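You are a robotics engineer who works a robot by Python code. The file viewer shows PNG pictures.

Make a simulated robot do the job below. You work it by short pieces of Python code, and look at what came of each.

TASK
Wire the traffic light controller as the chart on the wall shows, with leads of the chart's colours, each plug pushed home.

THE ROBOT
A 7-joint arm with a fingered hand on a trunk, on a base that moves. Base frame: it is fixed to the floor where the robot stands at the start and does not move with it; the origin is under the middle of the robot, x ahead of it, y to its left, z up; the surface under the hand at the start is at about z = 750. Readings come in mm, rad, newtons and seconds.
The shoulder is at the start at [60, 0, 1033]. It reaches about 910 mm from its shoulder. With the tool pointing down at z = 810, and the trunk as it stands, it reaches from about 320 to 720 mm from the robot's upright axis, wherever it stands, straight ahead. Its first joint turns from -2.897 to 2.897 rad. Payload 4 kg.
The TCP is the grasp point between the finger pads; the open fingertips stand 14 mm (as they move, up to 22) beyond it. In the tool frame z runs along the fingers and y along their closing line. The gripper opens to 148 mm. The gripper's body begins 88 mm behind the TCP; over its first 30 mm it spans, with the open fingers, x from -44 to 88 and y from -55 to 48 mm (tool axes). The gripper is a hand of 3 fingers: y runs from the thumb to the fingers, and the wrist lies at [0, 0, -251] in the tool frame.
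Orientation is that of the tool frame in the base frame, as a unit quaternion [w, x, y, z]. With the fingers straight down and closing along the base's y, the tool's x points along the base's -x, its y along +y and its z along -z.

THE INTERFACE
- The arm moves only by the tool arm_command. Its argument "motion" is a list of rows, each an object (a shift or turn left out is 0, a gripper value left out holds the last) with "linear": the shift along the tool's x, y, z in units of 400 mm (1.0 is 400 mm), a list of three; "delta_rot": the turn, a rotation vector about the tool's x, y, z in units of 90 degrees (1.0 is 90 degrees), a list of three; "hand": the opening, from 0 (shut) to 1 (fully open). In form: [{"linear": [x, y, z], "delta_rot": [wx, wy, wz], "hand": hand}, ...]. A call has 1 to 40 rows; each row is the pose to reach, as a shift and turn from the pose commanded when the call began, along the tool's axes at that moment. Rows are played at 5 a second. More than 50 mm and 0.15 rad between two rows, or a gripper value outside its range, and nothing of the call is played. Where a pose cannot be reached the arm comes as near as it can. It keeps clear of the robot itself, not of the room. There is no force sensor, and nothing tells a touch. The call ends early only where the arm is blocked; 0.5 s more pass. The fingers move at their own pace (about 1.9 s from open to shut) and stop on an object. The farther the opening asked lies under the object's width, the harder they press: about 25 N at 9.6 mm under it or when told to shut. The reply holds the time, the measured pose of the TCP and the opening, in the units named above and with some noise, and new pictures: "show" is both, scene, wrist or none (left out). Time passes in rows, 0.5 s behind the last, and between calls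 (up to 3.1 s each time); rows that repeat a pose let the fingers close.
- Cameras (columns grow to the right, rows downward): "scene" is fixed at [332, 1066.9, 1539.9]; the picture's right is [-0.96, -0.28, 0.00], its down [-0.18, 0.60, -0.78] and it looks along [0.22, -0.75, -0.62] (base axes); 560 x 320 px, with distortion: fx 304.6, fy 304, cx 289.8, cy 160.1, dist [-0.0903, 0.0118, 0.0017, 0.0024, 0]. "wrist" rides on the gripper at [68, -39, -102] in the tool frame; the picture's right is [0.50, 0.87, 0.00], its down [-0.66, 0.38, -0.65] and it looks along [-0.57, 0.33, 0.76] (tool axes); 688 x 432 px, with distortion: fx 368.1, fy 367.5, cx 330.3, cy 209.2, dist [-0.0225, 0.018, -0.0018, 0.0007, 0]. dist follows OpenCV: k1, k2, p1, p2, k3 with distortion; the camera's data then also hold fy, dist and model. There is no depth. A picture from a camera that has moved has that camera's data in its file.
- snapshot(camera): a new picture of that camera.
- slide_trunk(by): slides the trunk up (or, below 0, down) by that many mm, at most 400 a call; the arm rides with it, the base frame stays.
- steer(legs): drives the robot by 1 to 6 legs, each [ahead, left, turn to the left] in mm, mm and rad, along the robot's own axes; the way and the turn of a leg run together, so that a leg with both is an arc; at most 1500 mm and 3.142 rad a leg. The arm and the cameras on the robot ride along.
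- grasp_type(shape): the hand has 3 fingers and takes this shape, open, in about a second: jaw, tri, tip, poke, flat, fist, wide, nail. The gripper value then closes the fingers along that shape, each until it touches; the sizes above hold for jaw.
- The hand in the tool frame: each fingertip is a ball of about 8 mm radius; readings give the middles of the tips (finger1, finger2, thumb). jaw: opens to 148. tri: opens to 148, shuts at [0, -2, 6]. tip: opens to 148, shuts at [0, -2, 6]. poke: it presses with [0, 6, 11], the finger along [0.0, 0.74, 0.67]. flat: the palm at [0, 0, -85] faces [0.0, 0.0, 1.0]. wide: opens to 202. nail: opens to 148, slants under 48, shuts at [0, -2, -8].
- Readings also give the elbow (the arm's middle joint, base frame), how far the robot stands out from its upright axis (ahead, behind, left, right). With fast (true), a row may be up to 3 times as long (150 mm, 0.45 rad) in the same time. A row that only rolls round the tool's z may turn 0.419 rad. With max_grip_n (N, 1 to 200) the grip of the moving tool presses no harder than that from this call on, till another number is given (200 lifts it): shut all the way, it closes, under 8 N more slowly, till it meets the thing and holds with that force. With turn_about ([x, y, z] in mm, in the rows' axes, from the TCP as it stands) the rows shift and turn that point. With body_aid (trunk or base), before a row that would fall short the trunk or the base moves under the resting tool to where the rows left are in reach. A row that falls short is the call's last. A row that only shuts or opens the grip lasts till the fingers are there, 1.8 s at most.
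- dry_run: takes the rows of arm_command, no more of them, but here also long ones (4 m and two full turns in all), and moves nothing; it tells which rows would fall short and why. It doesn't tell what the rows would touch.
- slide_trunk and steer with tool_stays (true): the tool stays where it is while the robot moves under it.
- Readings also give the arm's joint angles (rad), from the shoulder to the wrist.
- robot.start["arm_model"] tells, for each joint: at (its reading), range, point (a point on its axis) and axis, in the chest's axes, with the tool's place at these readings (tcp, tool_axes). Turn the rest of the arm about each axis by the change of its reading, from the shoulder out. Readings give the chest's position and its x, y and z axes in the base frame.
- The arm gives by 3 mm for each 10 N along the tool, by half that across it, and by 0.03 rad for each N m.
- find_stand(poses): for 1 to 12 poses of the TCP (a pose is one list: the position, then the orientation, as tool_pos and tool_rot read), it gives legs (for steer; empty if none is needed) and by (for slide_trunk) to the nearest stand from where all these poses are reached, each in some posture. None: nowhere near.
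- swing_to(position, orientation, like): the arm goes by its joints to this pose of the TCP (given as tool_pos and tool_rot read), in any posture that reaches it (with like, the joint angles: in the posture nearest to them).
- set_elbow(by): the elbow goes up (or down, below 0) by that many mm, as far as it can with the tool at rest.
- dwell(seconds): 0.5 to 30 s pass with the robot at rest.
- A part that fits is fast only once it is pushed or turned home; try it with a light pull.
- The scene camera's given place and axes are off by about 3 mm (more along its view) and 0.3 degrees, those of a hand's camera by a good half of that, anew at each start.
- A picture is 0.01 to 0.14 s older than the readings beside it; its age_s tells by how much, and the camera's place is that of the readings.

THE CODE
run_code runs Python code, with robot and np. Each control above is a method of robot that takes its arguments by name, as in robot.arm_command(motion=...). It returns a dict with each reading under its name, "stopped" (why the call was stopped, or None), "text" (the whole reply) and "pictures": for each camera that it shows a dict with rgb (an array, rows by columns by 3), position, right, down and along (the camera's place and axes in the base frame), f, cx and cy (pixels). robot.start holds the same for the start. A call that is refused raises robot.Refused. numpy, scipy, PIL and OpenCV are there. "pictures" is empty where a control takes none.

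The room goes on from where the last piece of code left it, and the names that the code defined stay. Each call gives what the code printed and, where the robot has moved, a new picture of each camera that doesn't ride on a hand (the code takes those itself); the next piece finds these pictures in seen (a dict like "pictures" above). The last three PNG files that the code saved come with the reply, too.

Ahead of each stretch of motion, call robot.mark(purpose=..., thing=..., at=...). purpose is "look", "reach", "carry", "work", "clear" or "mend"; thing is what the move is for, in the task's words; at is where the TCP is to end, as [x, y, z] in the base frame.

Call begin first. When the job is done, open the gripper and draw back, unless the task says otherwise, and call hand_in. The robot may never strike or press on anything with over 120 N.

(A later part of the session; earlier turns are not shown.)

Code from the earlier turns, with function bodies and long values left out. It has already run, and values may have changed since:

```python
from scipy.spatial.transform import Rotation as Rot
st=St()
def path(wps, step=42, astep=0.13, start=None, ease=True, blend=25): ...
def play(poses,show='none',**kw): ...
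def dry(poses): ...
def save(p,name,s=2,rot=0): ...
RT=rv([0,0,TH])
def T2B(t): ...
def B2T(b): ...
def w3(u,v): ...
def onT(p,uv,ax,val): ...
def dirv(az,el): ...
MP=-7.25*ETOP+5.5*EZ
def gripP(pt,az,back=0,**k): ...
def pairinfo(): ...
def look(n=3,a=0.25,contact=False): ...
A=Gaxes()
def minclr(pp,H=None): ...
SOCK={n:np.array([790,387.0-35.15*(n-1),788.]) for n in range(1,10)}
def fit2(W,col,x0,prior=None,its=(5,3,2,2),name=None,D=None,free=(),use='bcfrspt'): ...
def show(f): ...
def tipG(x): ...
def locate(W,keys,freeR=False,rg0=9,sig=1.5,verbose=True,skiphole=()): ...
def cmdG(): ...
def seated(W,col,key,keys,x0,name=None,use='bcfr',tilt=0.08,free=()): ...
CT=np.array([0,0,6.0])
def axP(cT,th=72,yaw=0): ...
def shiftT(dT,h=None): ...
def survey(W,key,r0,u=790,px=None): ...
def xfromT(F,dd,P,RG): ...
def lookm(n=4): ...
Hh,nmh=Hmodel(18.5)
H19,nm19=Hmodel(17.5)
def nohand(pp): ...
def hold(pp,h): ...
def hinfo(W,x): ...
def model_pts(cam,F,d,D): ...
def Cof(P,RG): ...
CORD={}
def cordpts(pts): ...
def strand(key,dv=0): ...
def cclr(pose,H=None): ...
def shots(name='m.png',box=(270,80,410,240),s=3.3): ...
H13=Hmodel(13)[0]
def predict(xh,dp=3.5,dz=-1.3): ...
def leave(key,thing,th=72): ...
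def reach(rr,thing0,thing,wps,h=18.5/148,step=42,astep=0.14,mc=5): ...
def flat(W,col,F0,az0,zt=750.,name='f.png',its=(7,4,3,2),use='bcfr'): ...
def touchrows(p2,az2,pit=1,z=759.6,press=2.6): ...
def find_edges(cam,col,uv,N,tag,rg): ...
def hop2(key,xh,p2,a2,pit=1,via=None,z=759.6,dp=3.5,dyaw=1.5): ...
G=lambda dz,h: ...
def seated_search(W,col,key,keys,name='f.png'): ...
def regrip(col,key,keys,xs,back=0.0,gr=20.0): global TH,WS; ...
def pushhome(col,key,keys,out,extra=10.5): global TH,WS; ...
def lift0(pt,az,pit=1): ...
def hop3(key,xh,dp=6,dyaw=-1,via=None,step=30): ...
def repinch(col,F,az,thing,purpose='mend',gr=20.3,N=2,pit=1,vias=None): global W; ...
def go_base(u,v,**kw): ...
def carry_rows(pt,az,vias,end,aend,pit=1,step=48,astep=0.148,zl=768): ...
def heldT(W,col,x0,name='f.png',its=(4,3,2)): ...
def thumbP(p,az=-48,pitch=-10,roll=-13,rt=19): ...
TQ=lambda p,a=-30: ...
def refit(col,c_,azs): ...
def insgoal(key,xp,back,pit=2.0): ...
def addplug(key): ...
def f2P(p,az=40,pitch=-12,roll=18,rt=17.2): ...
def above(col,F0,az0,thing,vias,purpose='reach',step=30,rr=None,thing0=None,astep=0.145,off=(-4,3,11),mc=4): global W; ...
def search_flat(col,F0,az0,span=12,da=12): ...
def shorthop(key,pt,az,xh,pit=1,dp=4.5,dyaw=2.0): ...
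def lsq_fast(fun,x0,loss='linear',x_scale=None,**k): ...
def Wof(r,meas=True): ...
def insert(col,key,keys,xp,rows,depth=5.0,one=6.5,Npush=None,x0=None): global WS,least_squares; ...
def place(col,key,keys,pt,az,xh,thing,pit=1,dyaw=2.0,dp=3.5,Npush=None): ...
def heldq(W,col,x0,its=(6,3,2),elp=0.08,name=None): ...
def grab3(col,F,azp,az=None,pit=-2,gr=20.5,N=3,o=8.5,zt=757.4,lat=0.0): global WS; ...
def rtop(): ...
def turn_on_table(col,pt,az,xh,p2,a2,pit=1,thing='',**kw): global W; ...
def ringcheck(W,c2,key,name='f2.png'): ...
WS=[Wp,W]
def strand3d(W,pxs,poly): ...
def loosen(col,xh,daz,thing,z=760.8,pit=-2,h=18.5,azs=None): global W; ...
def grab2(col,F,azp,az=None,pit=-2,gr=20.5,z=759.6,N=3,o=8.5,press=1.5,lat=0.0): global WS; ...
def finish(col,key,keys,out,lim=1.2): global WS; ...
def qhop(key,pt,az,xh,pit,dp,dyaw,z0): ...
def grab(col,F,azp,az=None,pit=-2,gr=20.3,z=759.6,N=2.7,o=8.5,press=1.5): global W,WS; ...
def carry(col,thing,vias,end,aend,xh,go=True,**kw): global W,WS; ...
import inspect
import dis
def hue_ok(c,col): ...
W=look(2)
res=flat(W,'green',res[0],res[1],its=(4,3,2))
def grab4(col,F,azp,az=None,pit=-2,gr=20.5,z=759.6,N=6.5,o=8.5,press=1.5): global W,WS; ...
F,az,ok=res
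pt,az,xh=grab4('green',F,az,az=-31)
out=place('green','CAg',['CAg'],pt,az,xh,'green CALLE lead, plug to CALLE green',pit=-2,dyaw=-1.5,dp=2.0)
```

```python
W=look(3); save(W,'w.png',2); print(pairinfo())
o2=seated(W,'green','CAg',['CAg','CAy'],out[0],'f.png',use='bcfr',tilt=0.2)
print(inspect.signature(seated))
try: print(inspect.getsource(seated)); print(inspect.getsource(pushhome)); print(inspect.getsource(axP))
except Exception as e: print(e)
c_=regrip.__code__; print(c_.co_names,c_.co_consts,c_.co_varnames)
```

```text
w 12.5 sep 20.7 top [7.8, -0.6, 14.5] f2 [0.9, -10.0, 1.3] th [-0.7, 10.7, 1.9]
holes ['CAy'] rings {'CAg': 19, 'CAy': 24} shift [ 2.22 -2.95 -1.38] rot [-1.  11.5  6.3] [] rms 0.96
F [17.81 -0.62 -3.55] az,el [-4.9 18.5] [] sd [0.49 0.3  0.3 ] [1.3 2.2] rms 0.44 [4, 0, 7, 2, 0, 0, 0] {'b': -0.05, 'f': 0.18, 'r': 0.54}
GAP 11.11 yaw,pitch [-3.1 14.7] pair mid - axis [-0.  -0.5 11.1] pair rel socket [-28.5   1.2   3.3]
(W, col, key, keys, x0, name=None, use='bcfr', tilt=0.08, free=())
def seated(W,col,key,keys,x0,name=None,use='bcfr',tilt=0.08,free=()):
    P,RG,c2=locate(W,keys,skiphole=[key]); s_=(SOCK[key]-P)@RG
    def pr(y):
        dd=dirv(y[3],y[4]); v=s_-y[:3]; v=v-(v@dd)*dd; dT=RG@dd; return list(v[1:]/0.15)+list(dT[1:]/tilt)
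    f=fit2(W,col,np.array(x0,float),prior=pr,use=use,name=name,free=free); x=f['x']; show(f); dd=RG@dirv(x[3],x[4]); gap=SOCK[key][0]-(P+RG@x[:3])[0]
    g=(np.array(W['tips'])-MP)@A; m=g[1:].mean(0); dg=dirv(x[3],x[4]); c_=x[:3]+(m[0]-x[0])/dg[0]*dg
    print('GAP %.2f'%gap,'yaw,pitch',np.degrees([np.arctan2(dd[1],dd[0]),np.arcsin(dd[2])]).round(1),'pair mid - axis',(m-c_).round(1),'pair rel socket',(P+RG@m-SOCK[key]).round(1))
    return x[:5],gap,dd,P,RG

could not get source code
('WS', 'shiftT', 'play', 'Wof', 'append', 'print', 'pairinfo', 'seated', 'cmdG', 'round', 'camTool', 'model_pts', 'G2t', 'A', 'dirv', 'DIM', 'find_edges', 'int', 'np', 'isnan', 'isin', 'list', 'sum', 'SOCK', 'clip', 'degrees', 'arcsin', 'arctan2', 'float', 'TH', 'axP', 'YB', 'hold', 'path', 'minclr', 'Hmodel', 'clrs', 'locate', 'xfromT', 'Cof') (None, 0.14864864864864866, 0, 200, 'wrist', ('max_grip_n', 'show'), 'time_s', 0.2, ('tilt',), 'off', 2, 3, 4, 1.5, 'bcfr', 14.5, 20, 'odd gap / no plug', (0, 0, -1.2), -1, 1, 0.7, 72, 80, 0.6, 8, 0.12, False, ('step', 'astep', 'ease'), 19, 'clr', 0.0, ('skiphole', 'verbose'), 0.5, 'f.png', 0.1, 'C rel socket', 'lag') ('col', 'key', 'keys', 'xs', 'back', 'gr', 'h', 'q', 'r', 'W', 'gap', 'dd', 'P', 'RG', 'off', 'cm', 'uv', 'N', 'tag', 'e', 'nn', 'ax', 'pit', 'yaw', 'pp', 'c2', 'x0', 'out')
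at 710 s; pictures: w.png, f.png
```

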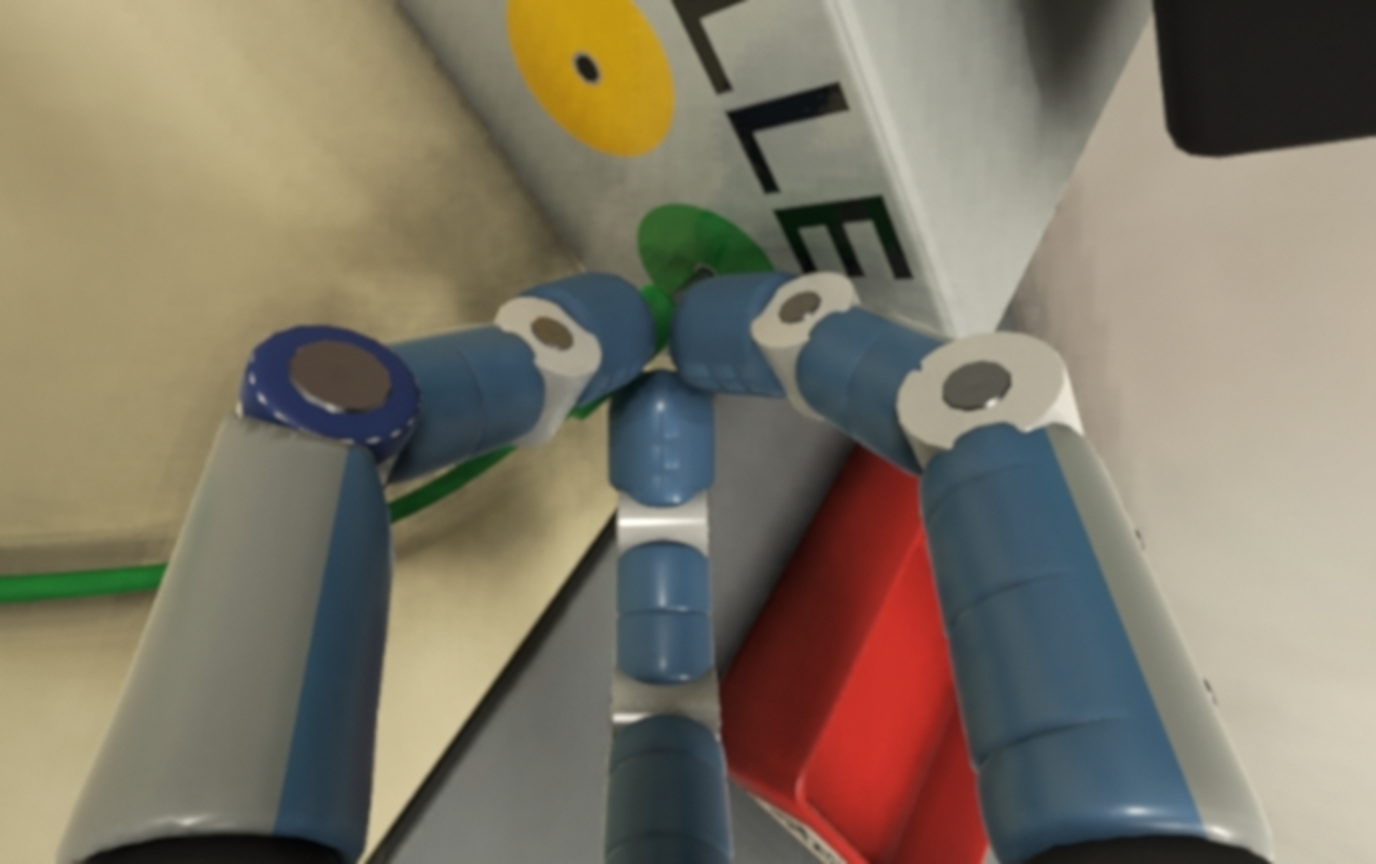

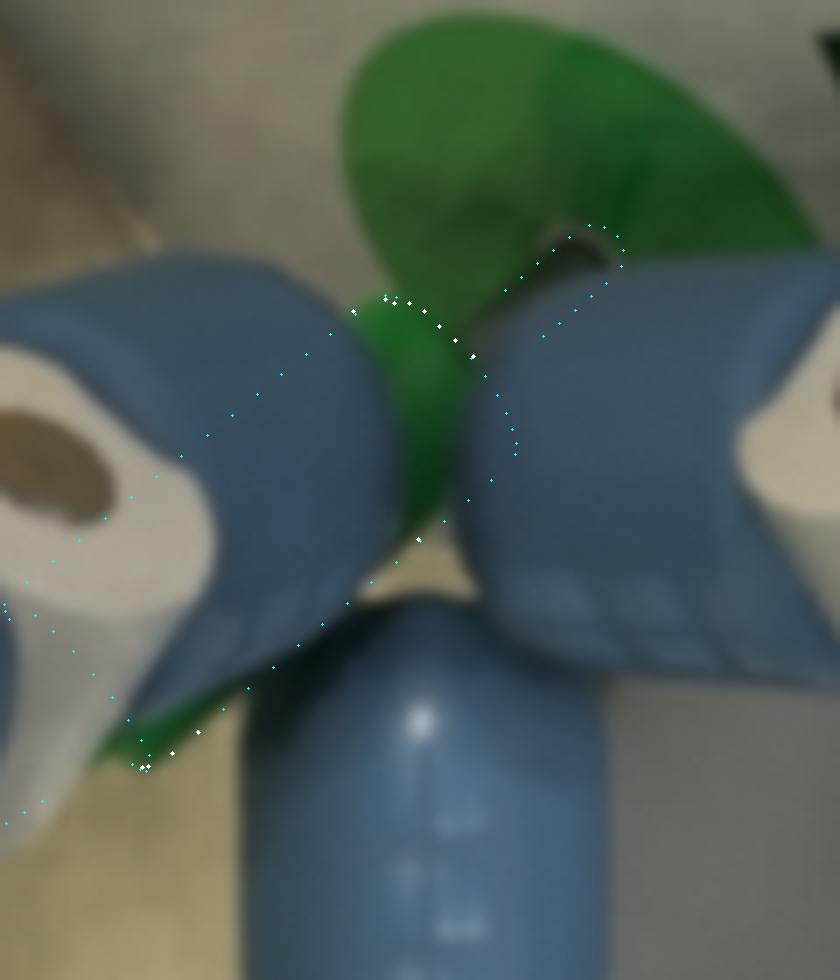

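```python
cy_,r_=survey(W,'CAy',17.15,px=np.array(w3(587,68)))
P,RG,c2=locate(W,['CAg'],skiphole=['CAg'])
print(P-cmdG()[0])
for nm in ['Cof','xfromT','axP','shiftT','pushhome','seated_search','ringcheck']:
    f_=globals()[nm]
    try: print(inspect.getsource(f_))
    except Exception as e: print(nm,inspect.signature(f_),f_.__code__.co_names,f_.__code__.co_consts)
dis.dis(regrip)
```

```text
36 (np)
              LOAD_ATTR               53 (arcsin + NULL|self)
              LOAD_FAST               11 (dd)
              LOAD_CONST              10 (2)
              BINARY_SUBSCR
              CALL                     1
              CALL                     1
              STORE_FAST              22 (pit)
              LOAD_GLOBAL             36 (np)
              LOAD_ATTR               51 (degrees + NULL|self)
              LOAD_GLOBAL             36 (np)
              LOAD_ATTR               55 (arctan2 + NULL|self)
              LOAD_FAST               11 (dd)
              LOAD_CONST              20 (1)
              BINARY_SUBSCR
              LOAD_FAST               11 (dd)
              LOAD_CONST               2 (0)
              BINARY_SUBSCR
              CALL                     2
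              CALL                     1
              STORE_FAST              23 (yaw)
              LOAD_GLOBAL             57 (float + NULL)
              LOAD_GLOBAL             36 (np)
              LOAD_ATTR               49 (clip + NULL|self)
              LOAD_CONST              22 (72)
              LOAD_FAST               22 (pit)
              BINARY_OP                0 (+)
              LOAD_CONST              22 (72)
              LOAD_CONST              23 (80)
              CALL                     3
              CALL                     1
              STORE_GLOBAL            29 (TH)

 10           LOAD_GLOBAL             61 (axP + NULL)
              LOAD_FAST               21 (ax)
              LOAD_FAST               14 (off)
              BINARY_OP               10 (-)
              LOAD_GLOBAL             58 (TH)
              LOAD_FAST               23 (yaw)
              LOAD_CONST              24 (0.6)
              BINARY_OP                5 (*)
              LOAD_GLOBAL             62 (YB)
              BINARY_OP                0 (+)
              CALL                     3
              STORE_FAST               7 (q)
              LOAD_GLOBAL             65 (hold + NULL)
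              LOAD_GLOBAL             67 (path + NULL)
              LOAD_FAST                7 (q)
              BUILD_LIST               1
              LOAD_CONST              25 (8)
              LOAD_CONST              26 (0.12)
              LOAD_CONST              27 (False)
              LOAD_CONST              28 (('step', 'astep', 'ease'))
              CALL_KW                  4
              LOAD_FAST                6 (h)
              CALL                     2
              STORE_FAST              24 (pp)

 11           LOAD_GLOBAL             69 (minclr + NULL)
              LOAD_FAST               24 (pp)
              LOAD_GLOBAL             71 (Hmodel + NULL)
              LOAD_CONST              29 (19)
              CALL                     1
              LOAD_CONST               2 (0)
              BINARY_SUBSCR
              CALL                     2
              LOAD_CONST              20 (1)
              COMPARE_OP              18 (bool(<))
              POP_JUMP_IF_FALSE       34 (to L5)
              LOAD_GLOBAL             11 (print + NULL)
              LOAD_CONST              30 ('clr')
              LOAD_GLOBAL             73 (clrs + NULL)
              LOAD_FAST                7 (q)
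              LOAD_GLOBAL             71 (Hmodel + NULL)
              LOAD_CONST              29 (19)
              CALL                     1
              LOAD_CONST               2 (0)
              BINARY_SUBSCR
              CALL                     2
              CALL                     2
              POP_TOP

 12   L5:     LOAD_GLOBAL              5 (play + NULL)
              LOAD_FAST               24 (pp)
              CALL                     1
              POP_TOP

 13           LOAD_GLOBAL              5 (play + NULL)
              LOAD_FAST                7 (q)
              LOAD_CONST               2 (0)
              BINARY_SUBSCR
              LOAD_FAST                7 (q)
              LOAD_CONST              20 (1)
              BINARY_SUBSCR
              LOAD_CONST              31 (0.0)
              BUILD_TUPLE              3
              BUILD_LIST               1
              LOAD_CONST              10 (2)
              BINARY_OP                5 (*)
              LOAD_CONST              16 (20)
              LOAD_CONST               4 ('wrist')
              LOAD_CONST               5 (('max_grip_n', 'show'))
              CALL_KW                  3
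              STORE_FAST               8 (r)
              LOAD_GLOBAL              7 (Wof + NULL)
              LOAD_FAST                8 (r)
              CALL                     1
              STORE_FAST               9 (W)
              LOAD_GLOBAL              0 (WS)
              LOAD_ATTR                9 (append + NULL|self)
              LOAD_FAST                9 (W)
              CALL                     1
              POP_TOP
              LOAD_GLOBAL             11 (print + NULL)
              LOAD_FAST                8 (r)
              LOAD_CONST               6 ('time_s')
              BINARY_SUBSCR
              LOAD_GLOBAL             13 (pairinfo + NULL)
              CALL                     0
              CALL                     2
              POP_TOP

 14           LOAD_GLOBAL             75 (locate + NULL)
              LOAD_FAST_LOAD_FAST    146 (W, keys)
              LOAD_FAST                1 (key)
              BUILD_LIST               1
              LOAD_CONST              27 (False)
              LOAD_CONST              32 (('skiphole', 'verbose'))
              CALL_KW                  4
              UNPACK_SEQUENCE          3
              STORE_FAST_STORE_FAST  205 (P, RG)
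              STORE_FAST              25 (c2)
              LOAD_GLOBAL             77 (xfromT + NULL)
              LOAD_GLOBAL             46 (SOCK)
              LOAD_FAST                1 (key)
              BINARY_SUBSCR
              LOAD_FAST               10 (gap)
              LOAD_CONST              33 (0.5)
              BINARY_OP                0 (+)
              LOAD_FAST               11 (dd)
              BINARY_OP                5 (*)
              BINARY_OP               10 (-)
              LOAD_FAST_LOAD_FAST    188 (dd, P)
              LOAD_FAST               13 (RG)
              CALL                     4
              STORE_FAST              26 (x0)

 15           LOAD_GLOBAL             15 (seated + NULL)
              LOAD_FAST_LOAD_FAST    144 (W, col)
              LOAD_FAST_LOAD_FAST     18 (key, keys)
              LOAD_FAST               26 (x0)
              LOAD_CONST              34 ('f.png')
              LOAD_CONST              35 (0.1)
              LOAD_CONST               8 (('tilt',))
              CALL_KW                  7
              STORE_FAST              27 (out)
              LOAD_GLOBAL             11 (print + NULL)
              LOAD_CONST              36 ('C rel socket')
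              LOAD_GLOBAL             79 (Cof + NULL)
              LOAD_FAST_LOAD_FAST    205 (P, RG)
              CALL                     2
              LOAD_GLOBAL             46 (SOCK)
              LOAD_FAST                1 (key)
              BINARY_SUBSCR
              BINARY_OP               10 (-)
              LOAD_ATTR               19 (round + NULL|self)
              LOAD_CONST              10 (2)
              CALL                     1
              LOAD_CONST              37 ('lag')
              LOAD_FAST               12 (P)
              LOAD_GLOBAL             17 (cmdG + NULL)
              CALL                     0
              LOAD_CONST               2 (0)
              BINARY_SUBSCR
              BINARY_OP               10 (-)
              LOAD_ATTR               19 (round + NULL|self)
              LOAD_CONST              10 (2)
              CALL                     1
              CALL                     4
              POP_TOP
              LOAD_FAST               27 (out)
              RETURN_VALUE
at 710 s; pictures: none, as the robot has not moved
```

```python
print(cy_,SOCK['CAy'])
robot.mark(purpose='work',thing='green CALLE lead, plug at CALLE green',at=st.p.round(0).tolist())
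r=play([(st.p.copy(),st.R.copy(),22/148)],max_grip_n=200); W=look(3); save(W,'w.png',2); print(pairinfo())
x0=np.array([17.6,-0.6,-3.8,np.radians(-7),np.radians(14)])
o2=seated(W,'green','CAg',['CAg'],x0,'f.png',use='bcfr',tilt=0.4); print((o2[3]-cmdG()[0]).round(2))
```

```text
[ 790.         -178.40049707  789.46802192] [ 790.  -180.6  788.4]
w 21.0 sep 32.4 top [15.5, 0.3, 22.8] f2 [-0.5, -15.6, -2.0] th [-0.7, 16.8, -2.2]
holes [] rings {'CAg': 18} shift [-0.16 -0.82 -0.03] rot [-0.8 -1.  -1.5] [] rms 0.23
F [18.2  -1.18 -5.18] az,el [-7.9 13.3] [] sd [0.39 0.24 0.28] [0.9 1.6] rms 0.19 [17, 5, 13, 3, 0, 0, 0] {'b': 0.04, 'c': -0.05, 'f': 0.03, 'r': 0.18}
GAP 12.72 yaw,pitch [-6.6 10.4] pair mid - axis [ 0.  -0.8  7.5] pair rel socket [-31.4   3.1   1.6]
[-0.15 -1.03  0.08]
at 711 s; pictures: scene, w.png, f.png
```

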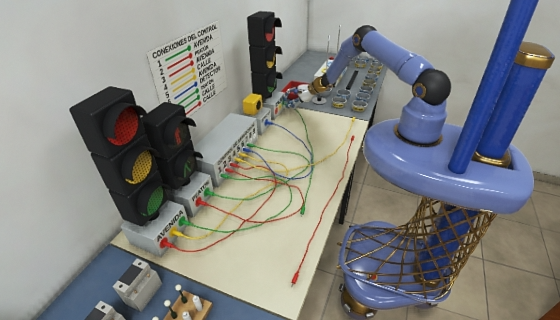

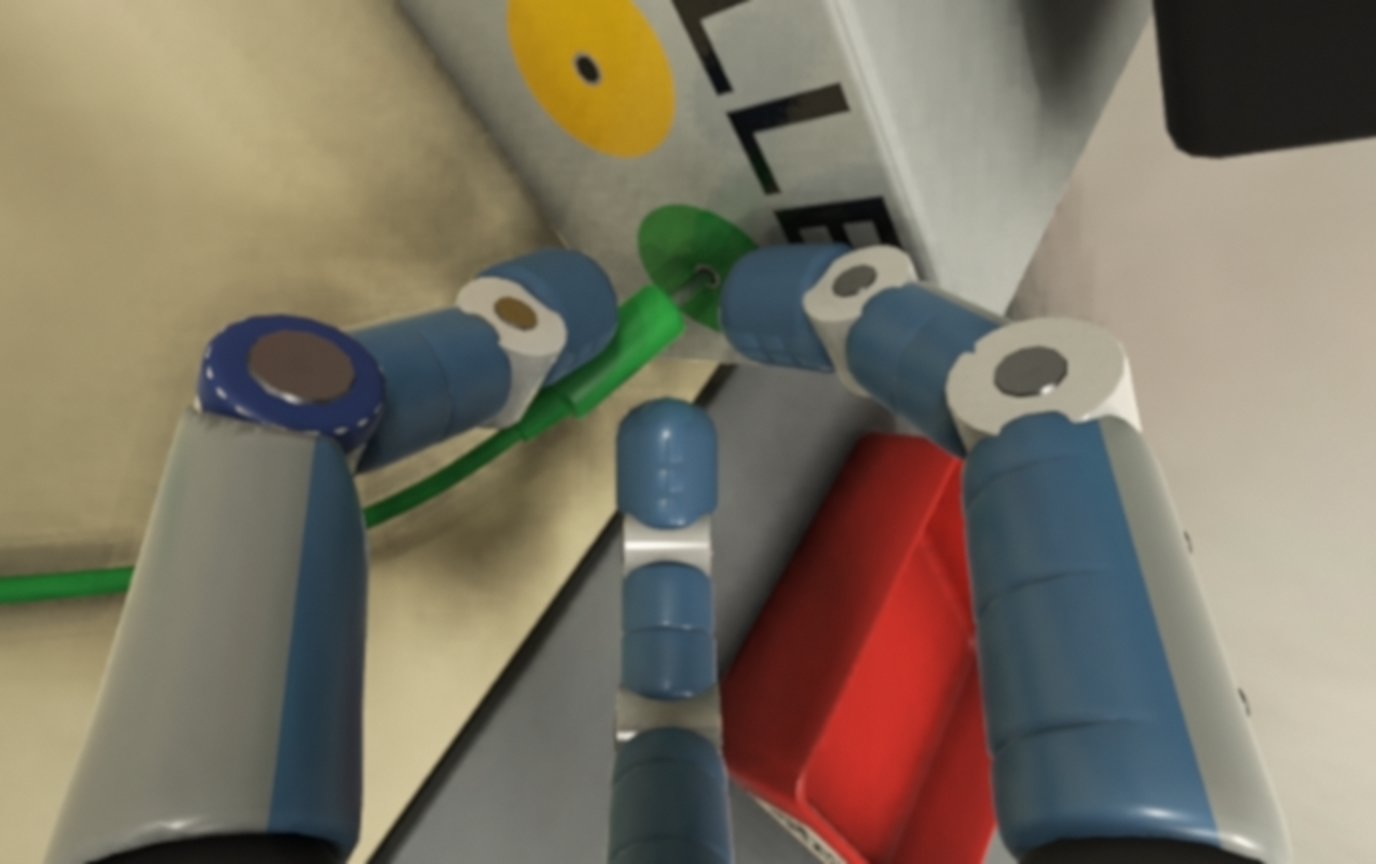

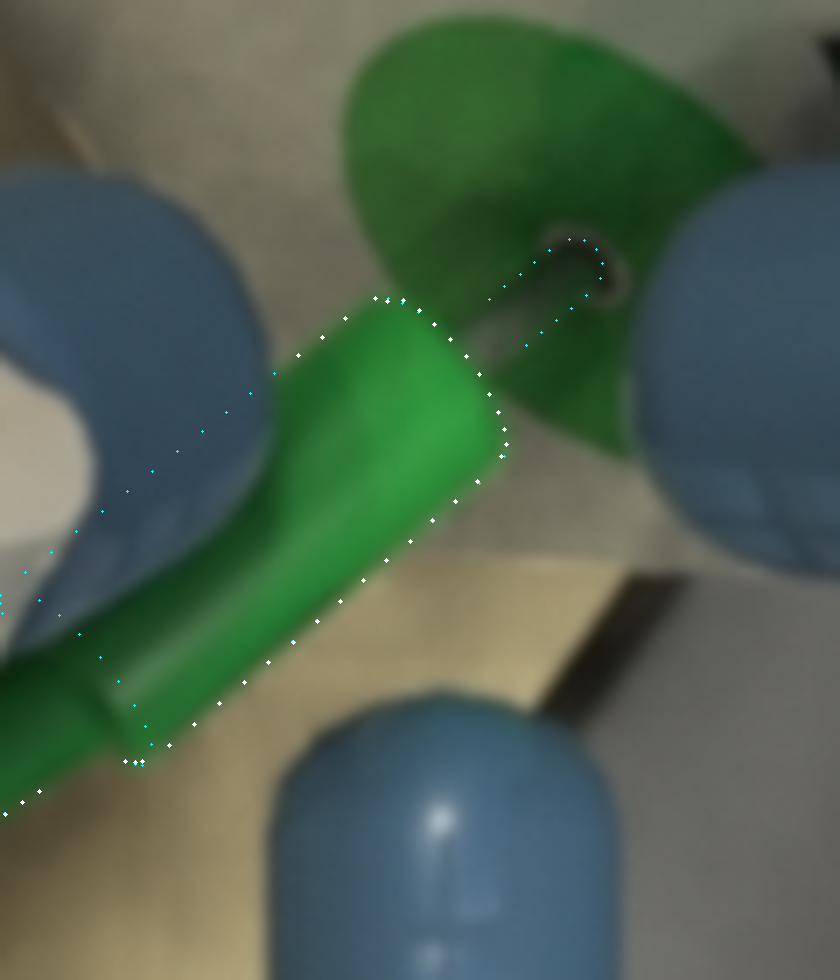

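```python
xs,gap,dd,P,RG=o2; off=np.clip(P-cmdG()[0],-1,1)*0.7
ax=SOCK['CAg']-(gap+20)*dd+[0,0,-1.2]
for th in (74,77,80):
    q=axP(ax-off,th,-4.5); X=B2T(q[0]+H19[:,:3]@q[1].T); lo=X[:,2]-H19[:,3]; i=lo.argmin()
    pp=hold(path([q],step=8,astep=0.12,ease=False),22/148)
    print(th,ax.round(1),'low',lo[i].round(1),nmh[i],X[i].round(0),minclr(pp,H19),len(pp),dry(pp)[:22])
```

```text
74 [ 758.  -221.4  781.7] low 760.7 th [ 710. -176.  772.] 9.4 4 every row is in reach

77 [ 758.  -221.4  781.7] low 756.6 palm [ 654. -212.  760.] 9.6 4 every row is in reach

80 [ 758.  -221.4  781.7] low 751.2 palm [ 655. -213.  754.] 9.1 5 every row is in reach
at 711 s; pictures: scene
```

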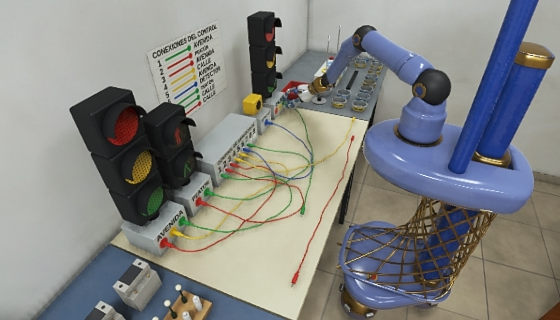

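```python
pts=[(520,432),(445,478),(372,516),(130,579),(2,588)]
zs=[778,772,764,753,752.5]
cp=np.array([onT(W,[w3(*p)],2,z)[0] for p,z in zip(pts,zs)]); print(cp.round(0))
print((SOCK['CAg']-(gap+38)*dd).round(1))
CORD['CAg']=cordpts(cp.tolist())
for th,yw in ((74,-4.5),(76,-4.5),(76,0),(76,3),(74,3)):
    q=axP(ax-off,th,yw); print(th,yw,cclr(q),cclr(q,H13))
```

```text
[[ 741. -220.  778.]
 [ 727. -217.  772.]
 [ 715. -215.  764.]
 [ 685. -196.  753.]
 [ 675. -184.  752.]]
[ 740.4 -219.3  779.7]
74 -4.5 {'CAg': (9.9, 'f2')} {'CAg': (6.7, 'f2')}
76 -4.5 {'CAg': (10.1, 'f2')} {'CAg': (6.9, 'f2')}
76 0 {'CAg': (10.9, 'th')} {'CAg': (7.6, 'th')}
76 3 {'CAg': (10.1, 'th')} {'CAg': (6.8, 'th')}
74 3 {'CAg': (9.9, 'th')} {'CAg': (6.6, 'th')}
at 711 s; pictures: none, as the robot has not moved
```

```python
TH=76.; YB=0
q=axP(ax-off,TH,-4.0); pp=hold(path([q],step=8,astep=0.12,ease=False),22/148)
play(pp); W=look(2); P,RG,c2=locate(W,['CAg'],skiphole=['CAg'],verbose=False)
o3=seated(W,'green','CAg',['CAg'],xfromT(SOCK['CAg']-gap*dd,dd,P,RG),'f0.png',tilt=0.4)
Cc=Cof(P,RG); v_=Cc-SOCK['CAg']; print('C off axis',(v_-(v_@o3[2])*o3[2]).round(2), 'along',round(v_@o3[2],1))
e_=v_-(v_@o3[2])*o3[2]-[0,0,-1.2]
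if o3[1]<14 and np.linalg.norm(e_)<3.5:
    q2=shiftT(-0.7*e_+[0.6,0,0])
    r=play([(q2[0],q2[1],0.0)]*2,max_grip_n=20,show='wrist'); W=Wof(r); WS=[W]; print(r['time_s'],pairinfo())
    P,RG,c2=locate(W,['CAg'],skiphole=['CAg'],verbose=False)
    out=seated(W,'green','CAg',['CAg'],xfromT(SOCK['CAg']-(o3[1])*o3[2],o3[2],P,RG),'f.png',tilt=0.3); print('C rel socket',(Cof(P,RG)-SOCK['CAg']).round(2),'lag',(P-cmdG()[0]).round(2))
```

```text
holes [] rings {'CAg': 22} shift [ 0.63 -1.2  -1.64] rot [ 0.4 -0.1 -0.5] [] rms 0.19
F [25.13 -0.46  4.5 ] az,el [ 1.2 -3.9] [] sd [0.4  0.19 0.28] [1.  1.1] rms 0.39 [21, 10, 8, 6, 0, 0, 0] {'b': -0.14, 'c': -0.13, 'f': -0.2, 'r': -0.31}
GAP 11.20 yaw,pitch [-2.8 16. ] pair mid - axis [-0.   1.  -8.1] pair rel socket [-33.2   3.3 -18. ]
C off axis [ 0.12  1.67 -0.14] along -32.4
713.4 w 10.5 sep 22.4 top [12.7, 0.0, 18.6] f2 [2.0, -8.9, 0.3] th [0.5, 13.4, -0.9]
holes [] rings {'CAg': 24} shift [-0.15 -0.6  -0.68] rot [ 0.2 -0.6 -2.2] [] rms 0.75
F [24.33  0.45  4.27] az,el [ 0.6 -3.3] [] sd [0.51 0.23 0.37] [1.2 1.4] rms 0.35 [13, 10, 7, 6, 0, 0, 0] {'b': -0.08, 'c': -0.08, 'f': -0.35, 'r': -0.29}
GAP 12.87 yaw,pitch [-3.4 16.7] pair mid - axis [ 0.   2.  -5.9] pair rel socket [-32.8   4.2 -16. ]
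C rel socket [-32.01   1.89  -9.23] lag [-0.98 -1.4  -1.1 ]
at 714 s; pictures: scene, f0.png, f.png
```

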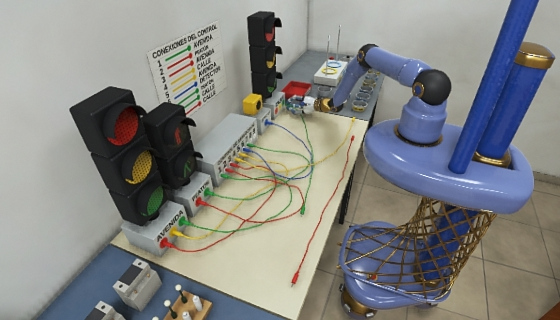

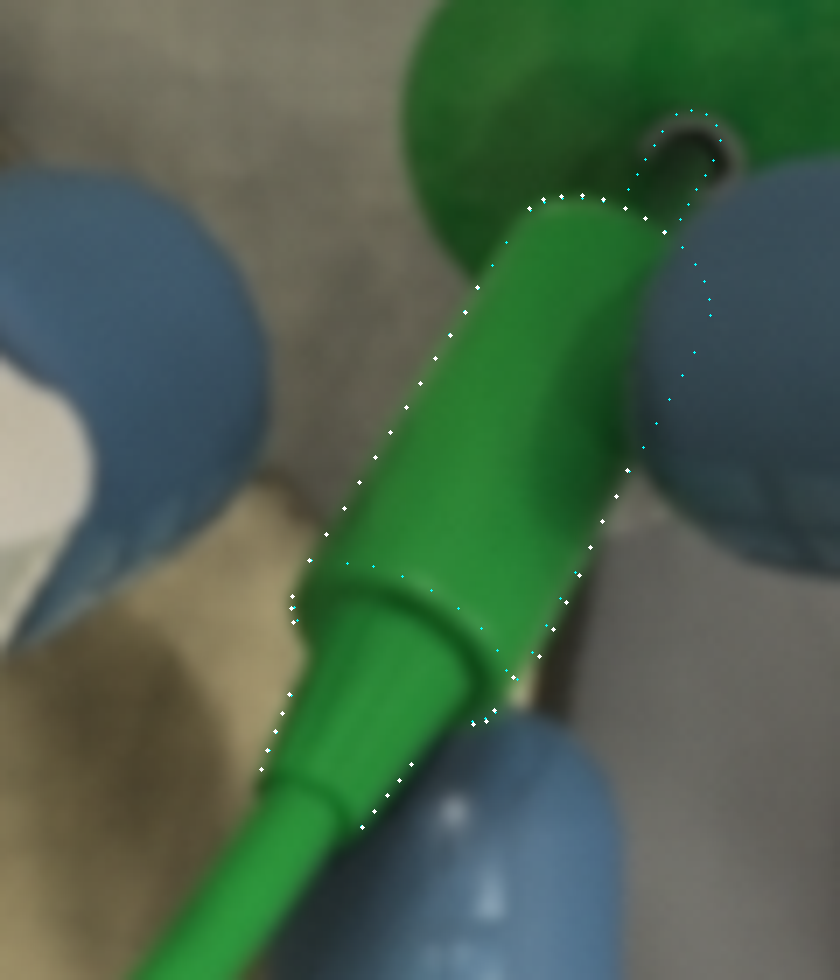

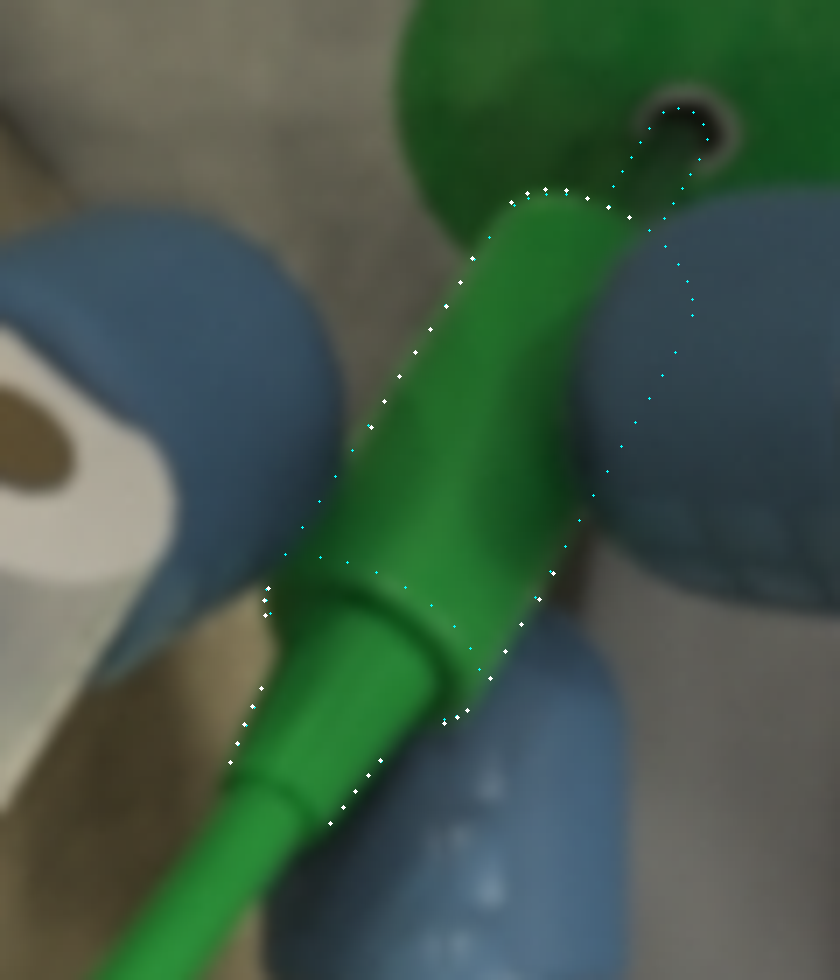

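```python
W=look(3); save(W,'w.png',2); print(pairinfo())
out=seated(W,'green','CAg',['CAg'],out[0],'f.png',tilt=0.4); P,RG=out[3],out[4]; print('C rel socket',(Cof(P,RG)-SOCK['CAg']).round(2),'lag',(P-cmdG()[0]).round(2))
X=B2T(st.p+H13[:,:3]@st.R.T); lo=X[:,2]-H13[:,3]; i=lo.argmin(); print(lo[i],nmh[i])
c_=pushhome.__code__; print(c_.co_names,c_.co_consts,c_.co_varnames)
```

```text
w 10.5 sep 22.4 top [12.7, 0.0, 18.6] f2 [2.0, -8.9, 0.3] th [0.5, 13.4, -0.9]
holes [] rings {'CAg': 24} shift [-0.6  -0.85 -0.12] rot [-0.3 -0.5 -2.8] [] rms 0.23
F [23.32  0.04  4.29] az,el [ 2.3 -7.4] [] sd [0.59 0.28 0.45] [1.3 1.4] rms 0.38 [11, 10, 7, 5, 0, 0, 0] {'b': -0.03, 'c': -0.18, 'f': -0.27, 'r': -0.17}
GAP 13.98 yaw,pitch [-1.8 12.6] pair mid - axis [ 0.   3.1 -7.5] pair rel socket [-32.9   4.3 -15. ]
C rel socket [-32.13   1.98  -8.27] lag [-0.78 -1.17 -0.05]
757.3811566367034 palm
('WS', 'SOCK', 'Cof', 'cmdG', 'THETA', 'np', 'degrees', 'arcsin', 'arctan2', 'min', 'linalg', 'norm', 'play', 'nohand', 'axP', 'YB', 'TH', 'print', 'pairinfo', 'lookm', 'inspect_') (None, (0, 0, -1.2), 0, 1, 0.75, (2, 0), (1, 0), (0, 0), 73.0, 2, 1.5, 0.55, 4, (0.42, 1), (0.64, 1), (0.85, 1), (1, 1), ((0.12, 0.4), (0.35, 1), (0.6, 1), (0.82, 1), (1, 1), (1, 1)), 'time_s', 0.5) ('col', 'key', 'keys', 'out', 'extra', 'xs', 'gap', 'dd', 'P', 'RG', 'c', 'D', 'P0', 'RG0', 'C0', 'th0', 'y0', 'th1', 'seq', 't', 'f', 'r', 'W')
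at 714 s; pictures: w.png, f.png
```

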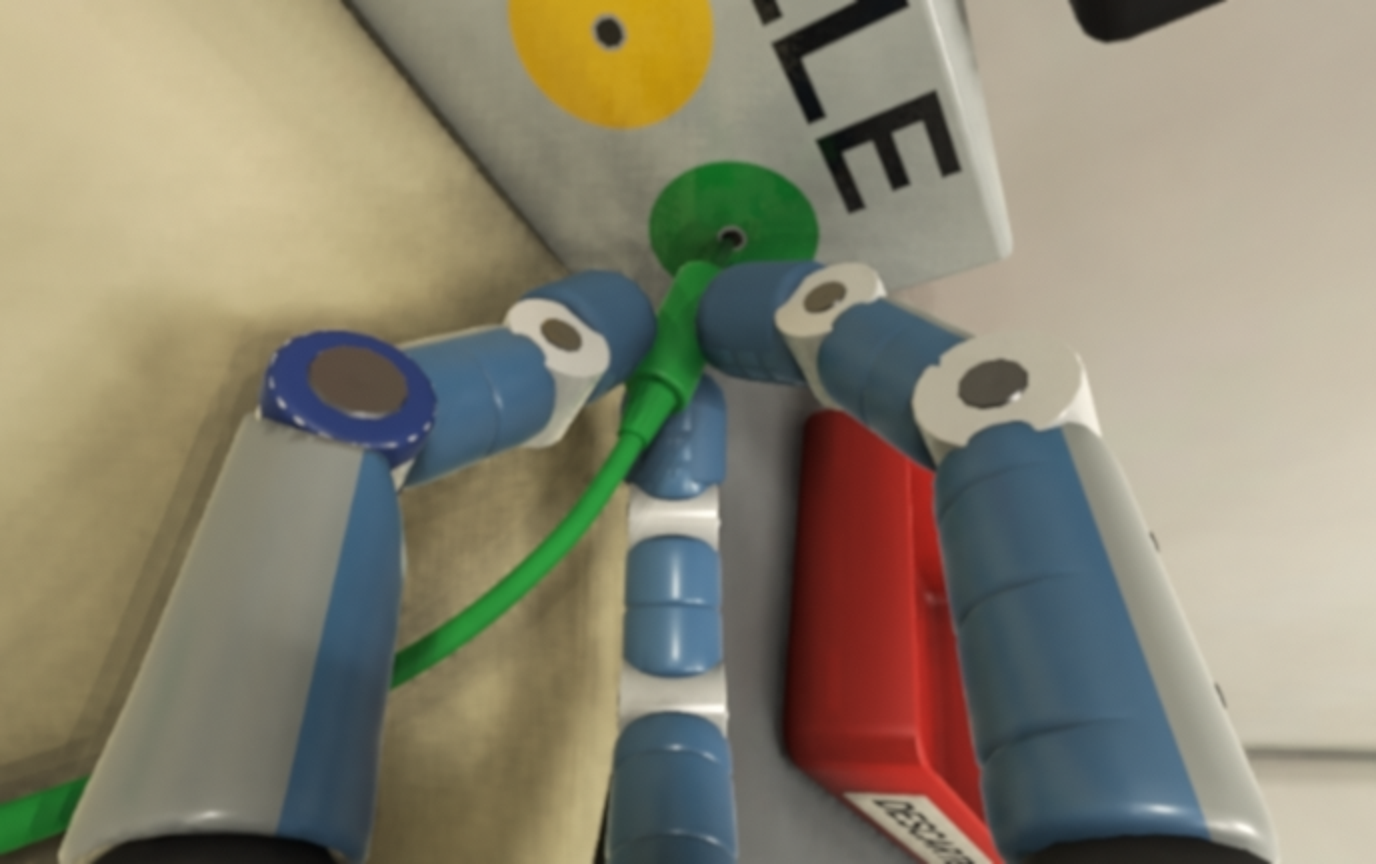

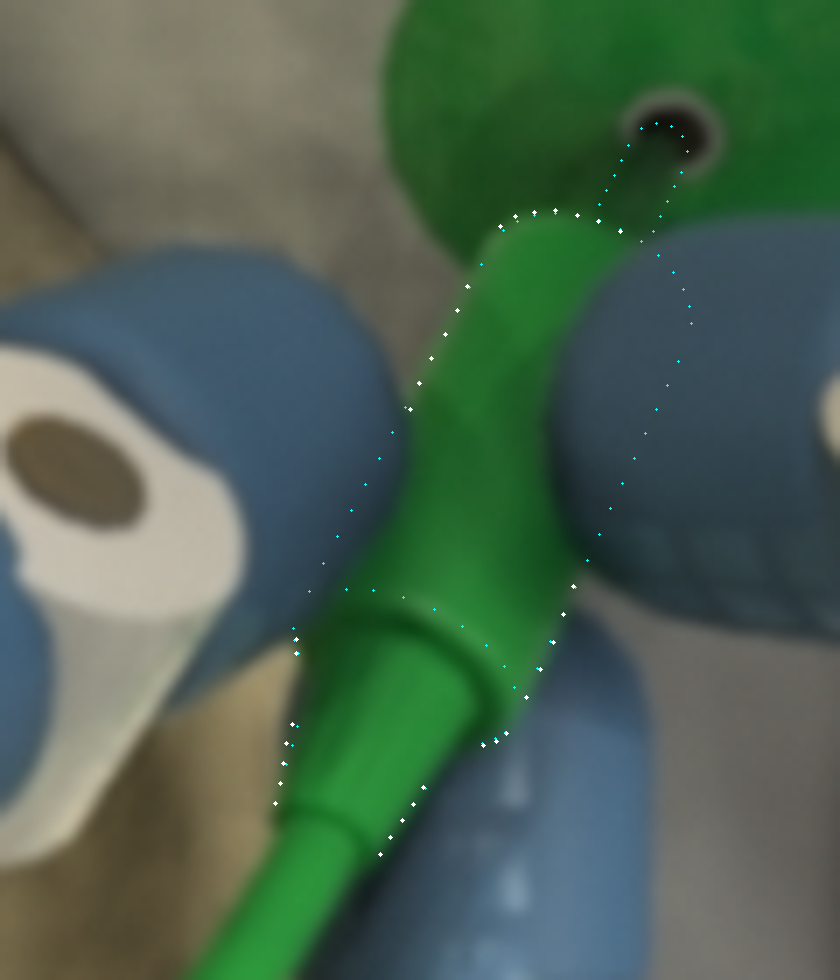

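```python
xs,gap,dd,P,RG=out; Pc,RGc=cmdG(); lag=P-Pc
piv=SOCK['CAg']-lag   # the socket in commanded coordinates
rows=[]
for adv,f in ((0.9,0.12),(1.7,0.42),(2.4,0.78),(3.4,1.0),(3.8,1.0)):
    Q=Rot.from_rotvec(np.radians([0,11.0*f,1.5*f])).as_matrix(); d2=Q@dd
    Pn=piv+Q@(Pc-piv)+adv*d2+[0,0,0.4]; Rn=RT@Q@RT.T@st.R
    rows.append((T2B(Pn)-Rn@MP,Rn,None))
print(np.degrees(np.arcsin(d2[2])),minclr(rows,H13),dry(rows)[:22])
r=play(rows); print(r['time_s'],pairinfo()); W=lookm(2); save(W,'w.png',2)
out=seated(W,'green','CAg',['CAg'],xs,'f.png',tilt=0.3); P,RG=out[3],out[4]; print('C rel socket',(Cof(P,RG)-SOCK['CAg']).round(2),'lag',(P-cmdG()[0]).round(2))
```

```text
1.6413109308424125 14.6 every row is in reach

715.0 w 8.2 sep 17.9 top [11.0, -0.9, 16.8] f2 [1.3, -7.8, 3.2] th [2.3, 10.0, 1.6]
holes [] rings {'CAg': 24} shift [ 0.84 -1.46 -0.69] rot [-0.4  0.1 -0.4] [] rms 0.95
F [19.72  1.12  5.  ] az,el [ -2.6 -14.1] [] sd [0.58 0.33 0.51] [1. 1.] rms 0.46 [7, 10, 7, 4, 0, 0, 0] {'b': 0.03, 'c': 0.21, 'f': 0.27, 'r': 0.56}
GAP 16.95 yaw,pitch [-5.  -4.9] pair mid - axis [ 0.  -0.8 -7.1] pair rel socket [-34.2   2.1  -5.6]
C rel socket [-32.16   0.92  -1.88] lag [-3.56 -1.33 -0.46]
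at 715 s; pictures: scene, w.png, f.png
```

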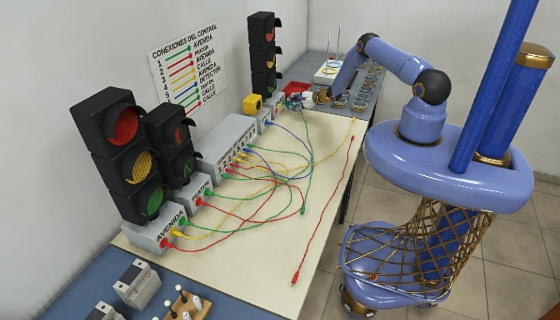

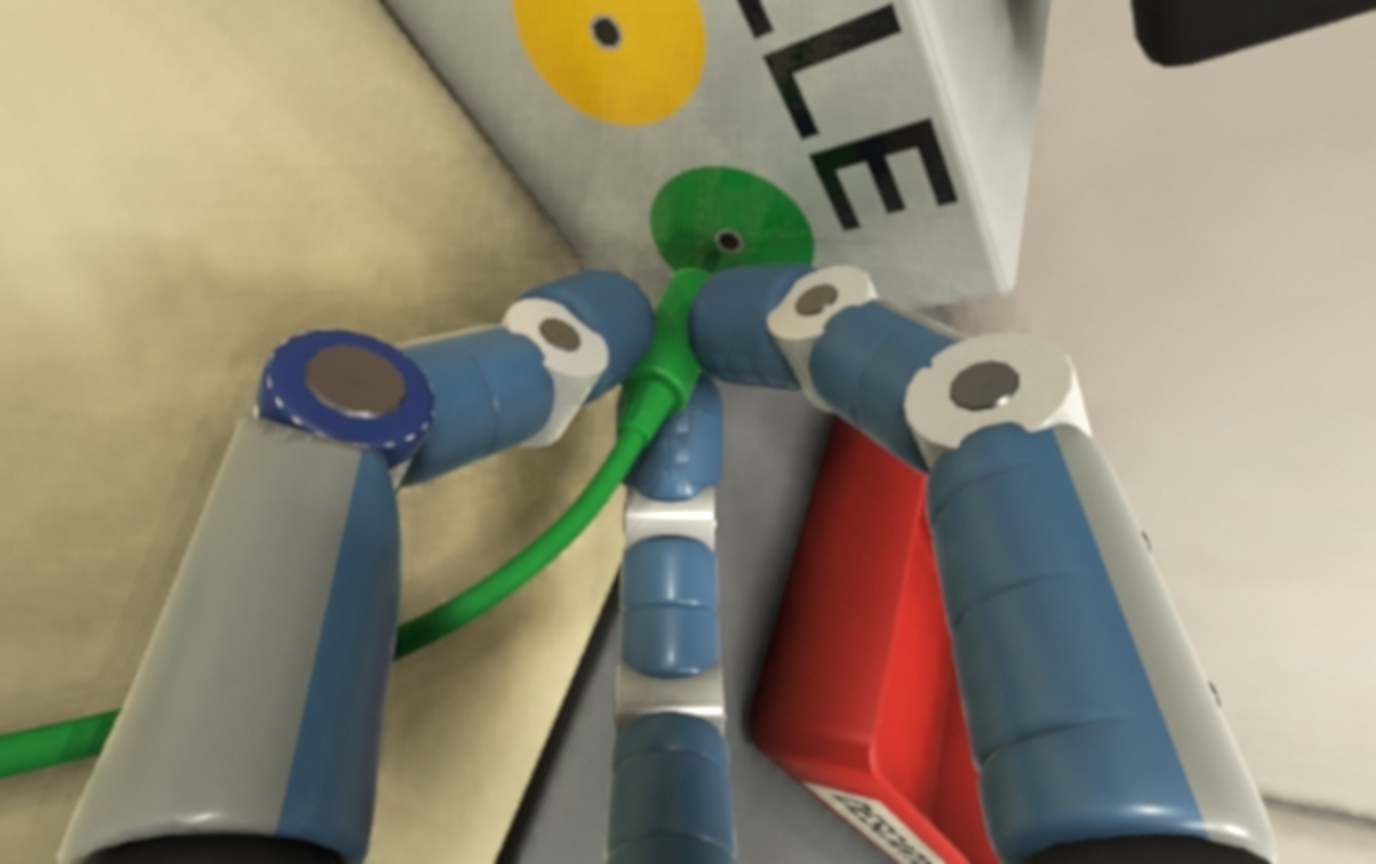

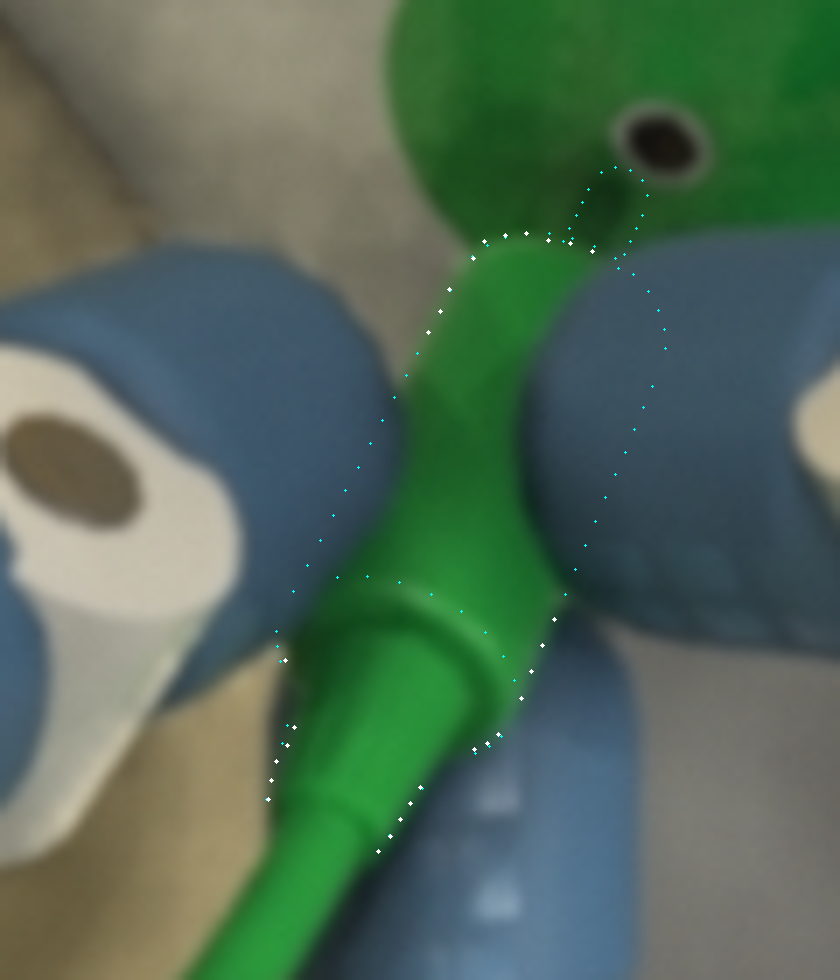

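```python
def held3(W,col,key,keys,x0,onpanel=False,name='f.png',its=(5,3,2,2)):
    P,RG,c2=locate(W,keys)
    def pr(y):
        d=dirv(y[3],y[4]); c_=y[:3]+(2.0-y[0])/d[0]*d
        o=[(c_[1]+0.6)/0.7,(c_[2]-7.5)/0.7]
        if onpanel: o.append(((P+RG@tipG(y))[0]-790)/0.4)
        return o
    f=fit2(W,col,np.array(x0,float),prior=pr,use='bcfr',name=name,its=its); show(f); x=f['x'][:5]
    e=P+RG@tipG(x)-SOCK[key]; dd=RG@dirv(x[3],x[4]); d=dirv(x[3],x[4])
    print('tip rel socket',e.round(2),'yaw,pitch',np.degrees([np.arctan2(dd[1],dd[0]),np.arcsin(dd[2])]).round(1),'axis at C',(x[:3]+(2-x[0])/d[0]*d).round(1),'lag',(P-cmdG()[0]).round(2))
    return x,e,dd,P,RG
W=look(3)
h1=held3(W,'green','CAg',['CAg'],out[0],onpanel=False,name='f0.png')
h2=held3(W,'green','CAg',['CAg'],out[0],onpanel=True)
print((CT-MP)@A)
```

```text
holes ['CAg'] rings {'CAg': 24} shift [-1.68 -1.61 -0.59] rot [-0.5  2.8 -0.2] [] rms 0.96
F [21.19 -0.03  3.25] az,el [ -1.5 -13.4] [] sd [0.49 0.31 0.48] [0.8 0.9] rms 0.34 [7, 10, 7, 4, 0, 0, 0] {'b': -0.19, 'c': -0.09, 'f': -0.09, 'r': 0.15}
tip rel socket [-1.   -1.04 -3.  ] yaw,pitch [-3.9 -4.3] axis at C [2.  0.5 7.8] lag [-1.9  -1.67 -0.76]
holes ['CAg'] rings {'CAg': 24} shift [-1.68 -1.61 -0.59] rot [-0.5  2.8 -0.2] [] rms 0.96
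F [21.65 -0.28  2.83] az,el [ -0.8 -12.7] [] sd [0.38 0.25 0.39] [0.7 0.8] rms 0.36 [7, 10, 7, 4, 0, 0, 0] {'b': -0.28, 'c': -0.09, 'f': -0.05, 'r': 0.09}
tip rel socket [-0.47 -1.17 -3.19] yaw,pitch [-3.3 -3.7] axis at C [ 2.  -0.   7.3] lag [-1.9  -1.67 -0.76]
[ 4.46866734e+00 -7.10951762e-16  5.73092595e+00]
at 715 s; pictures: f0.png, f.png
```

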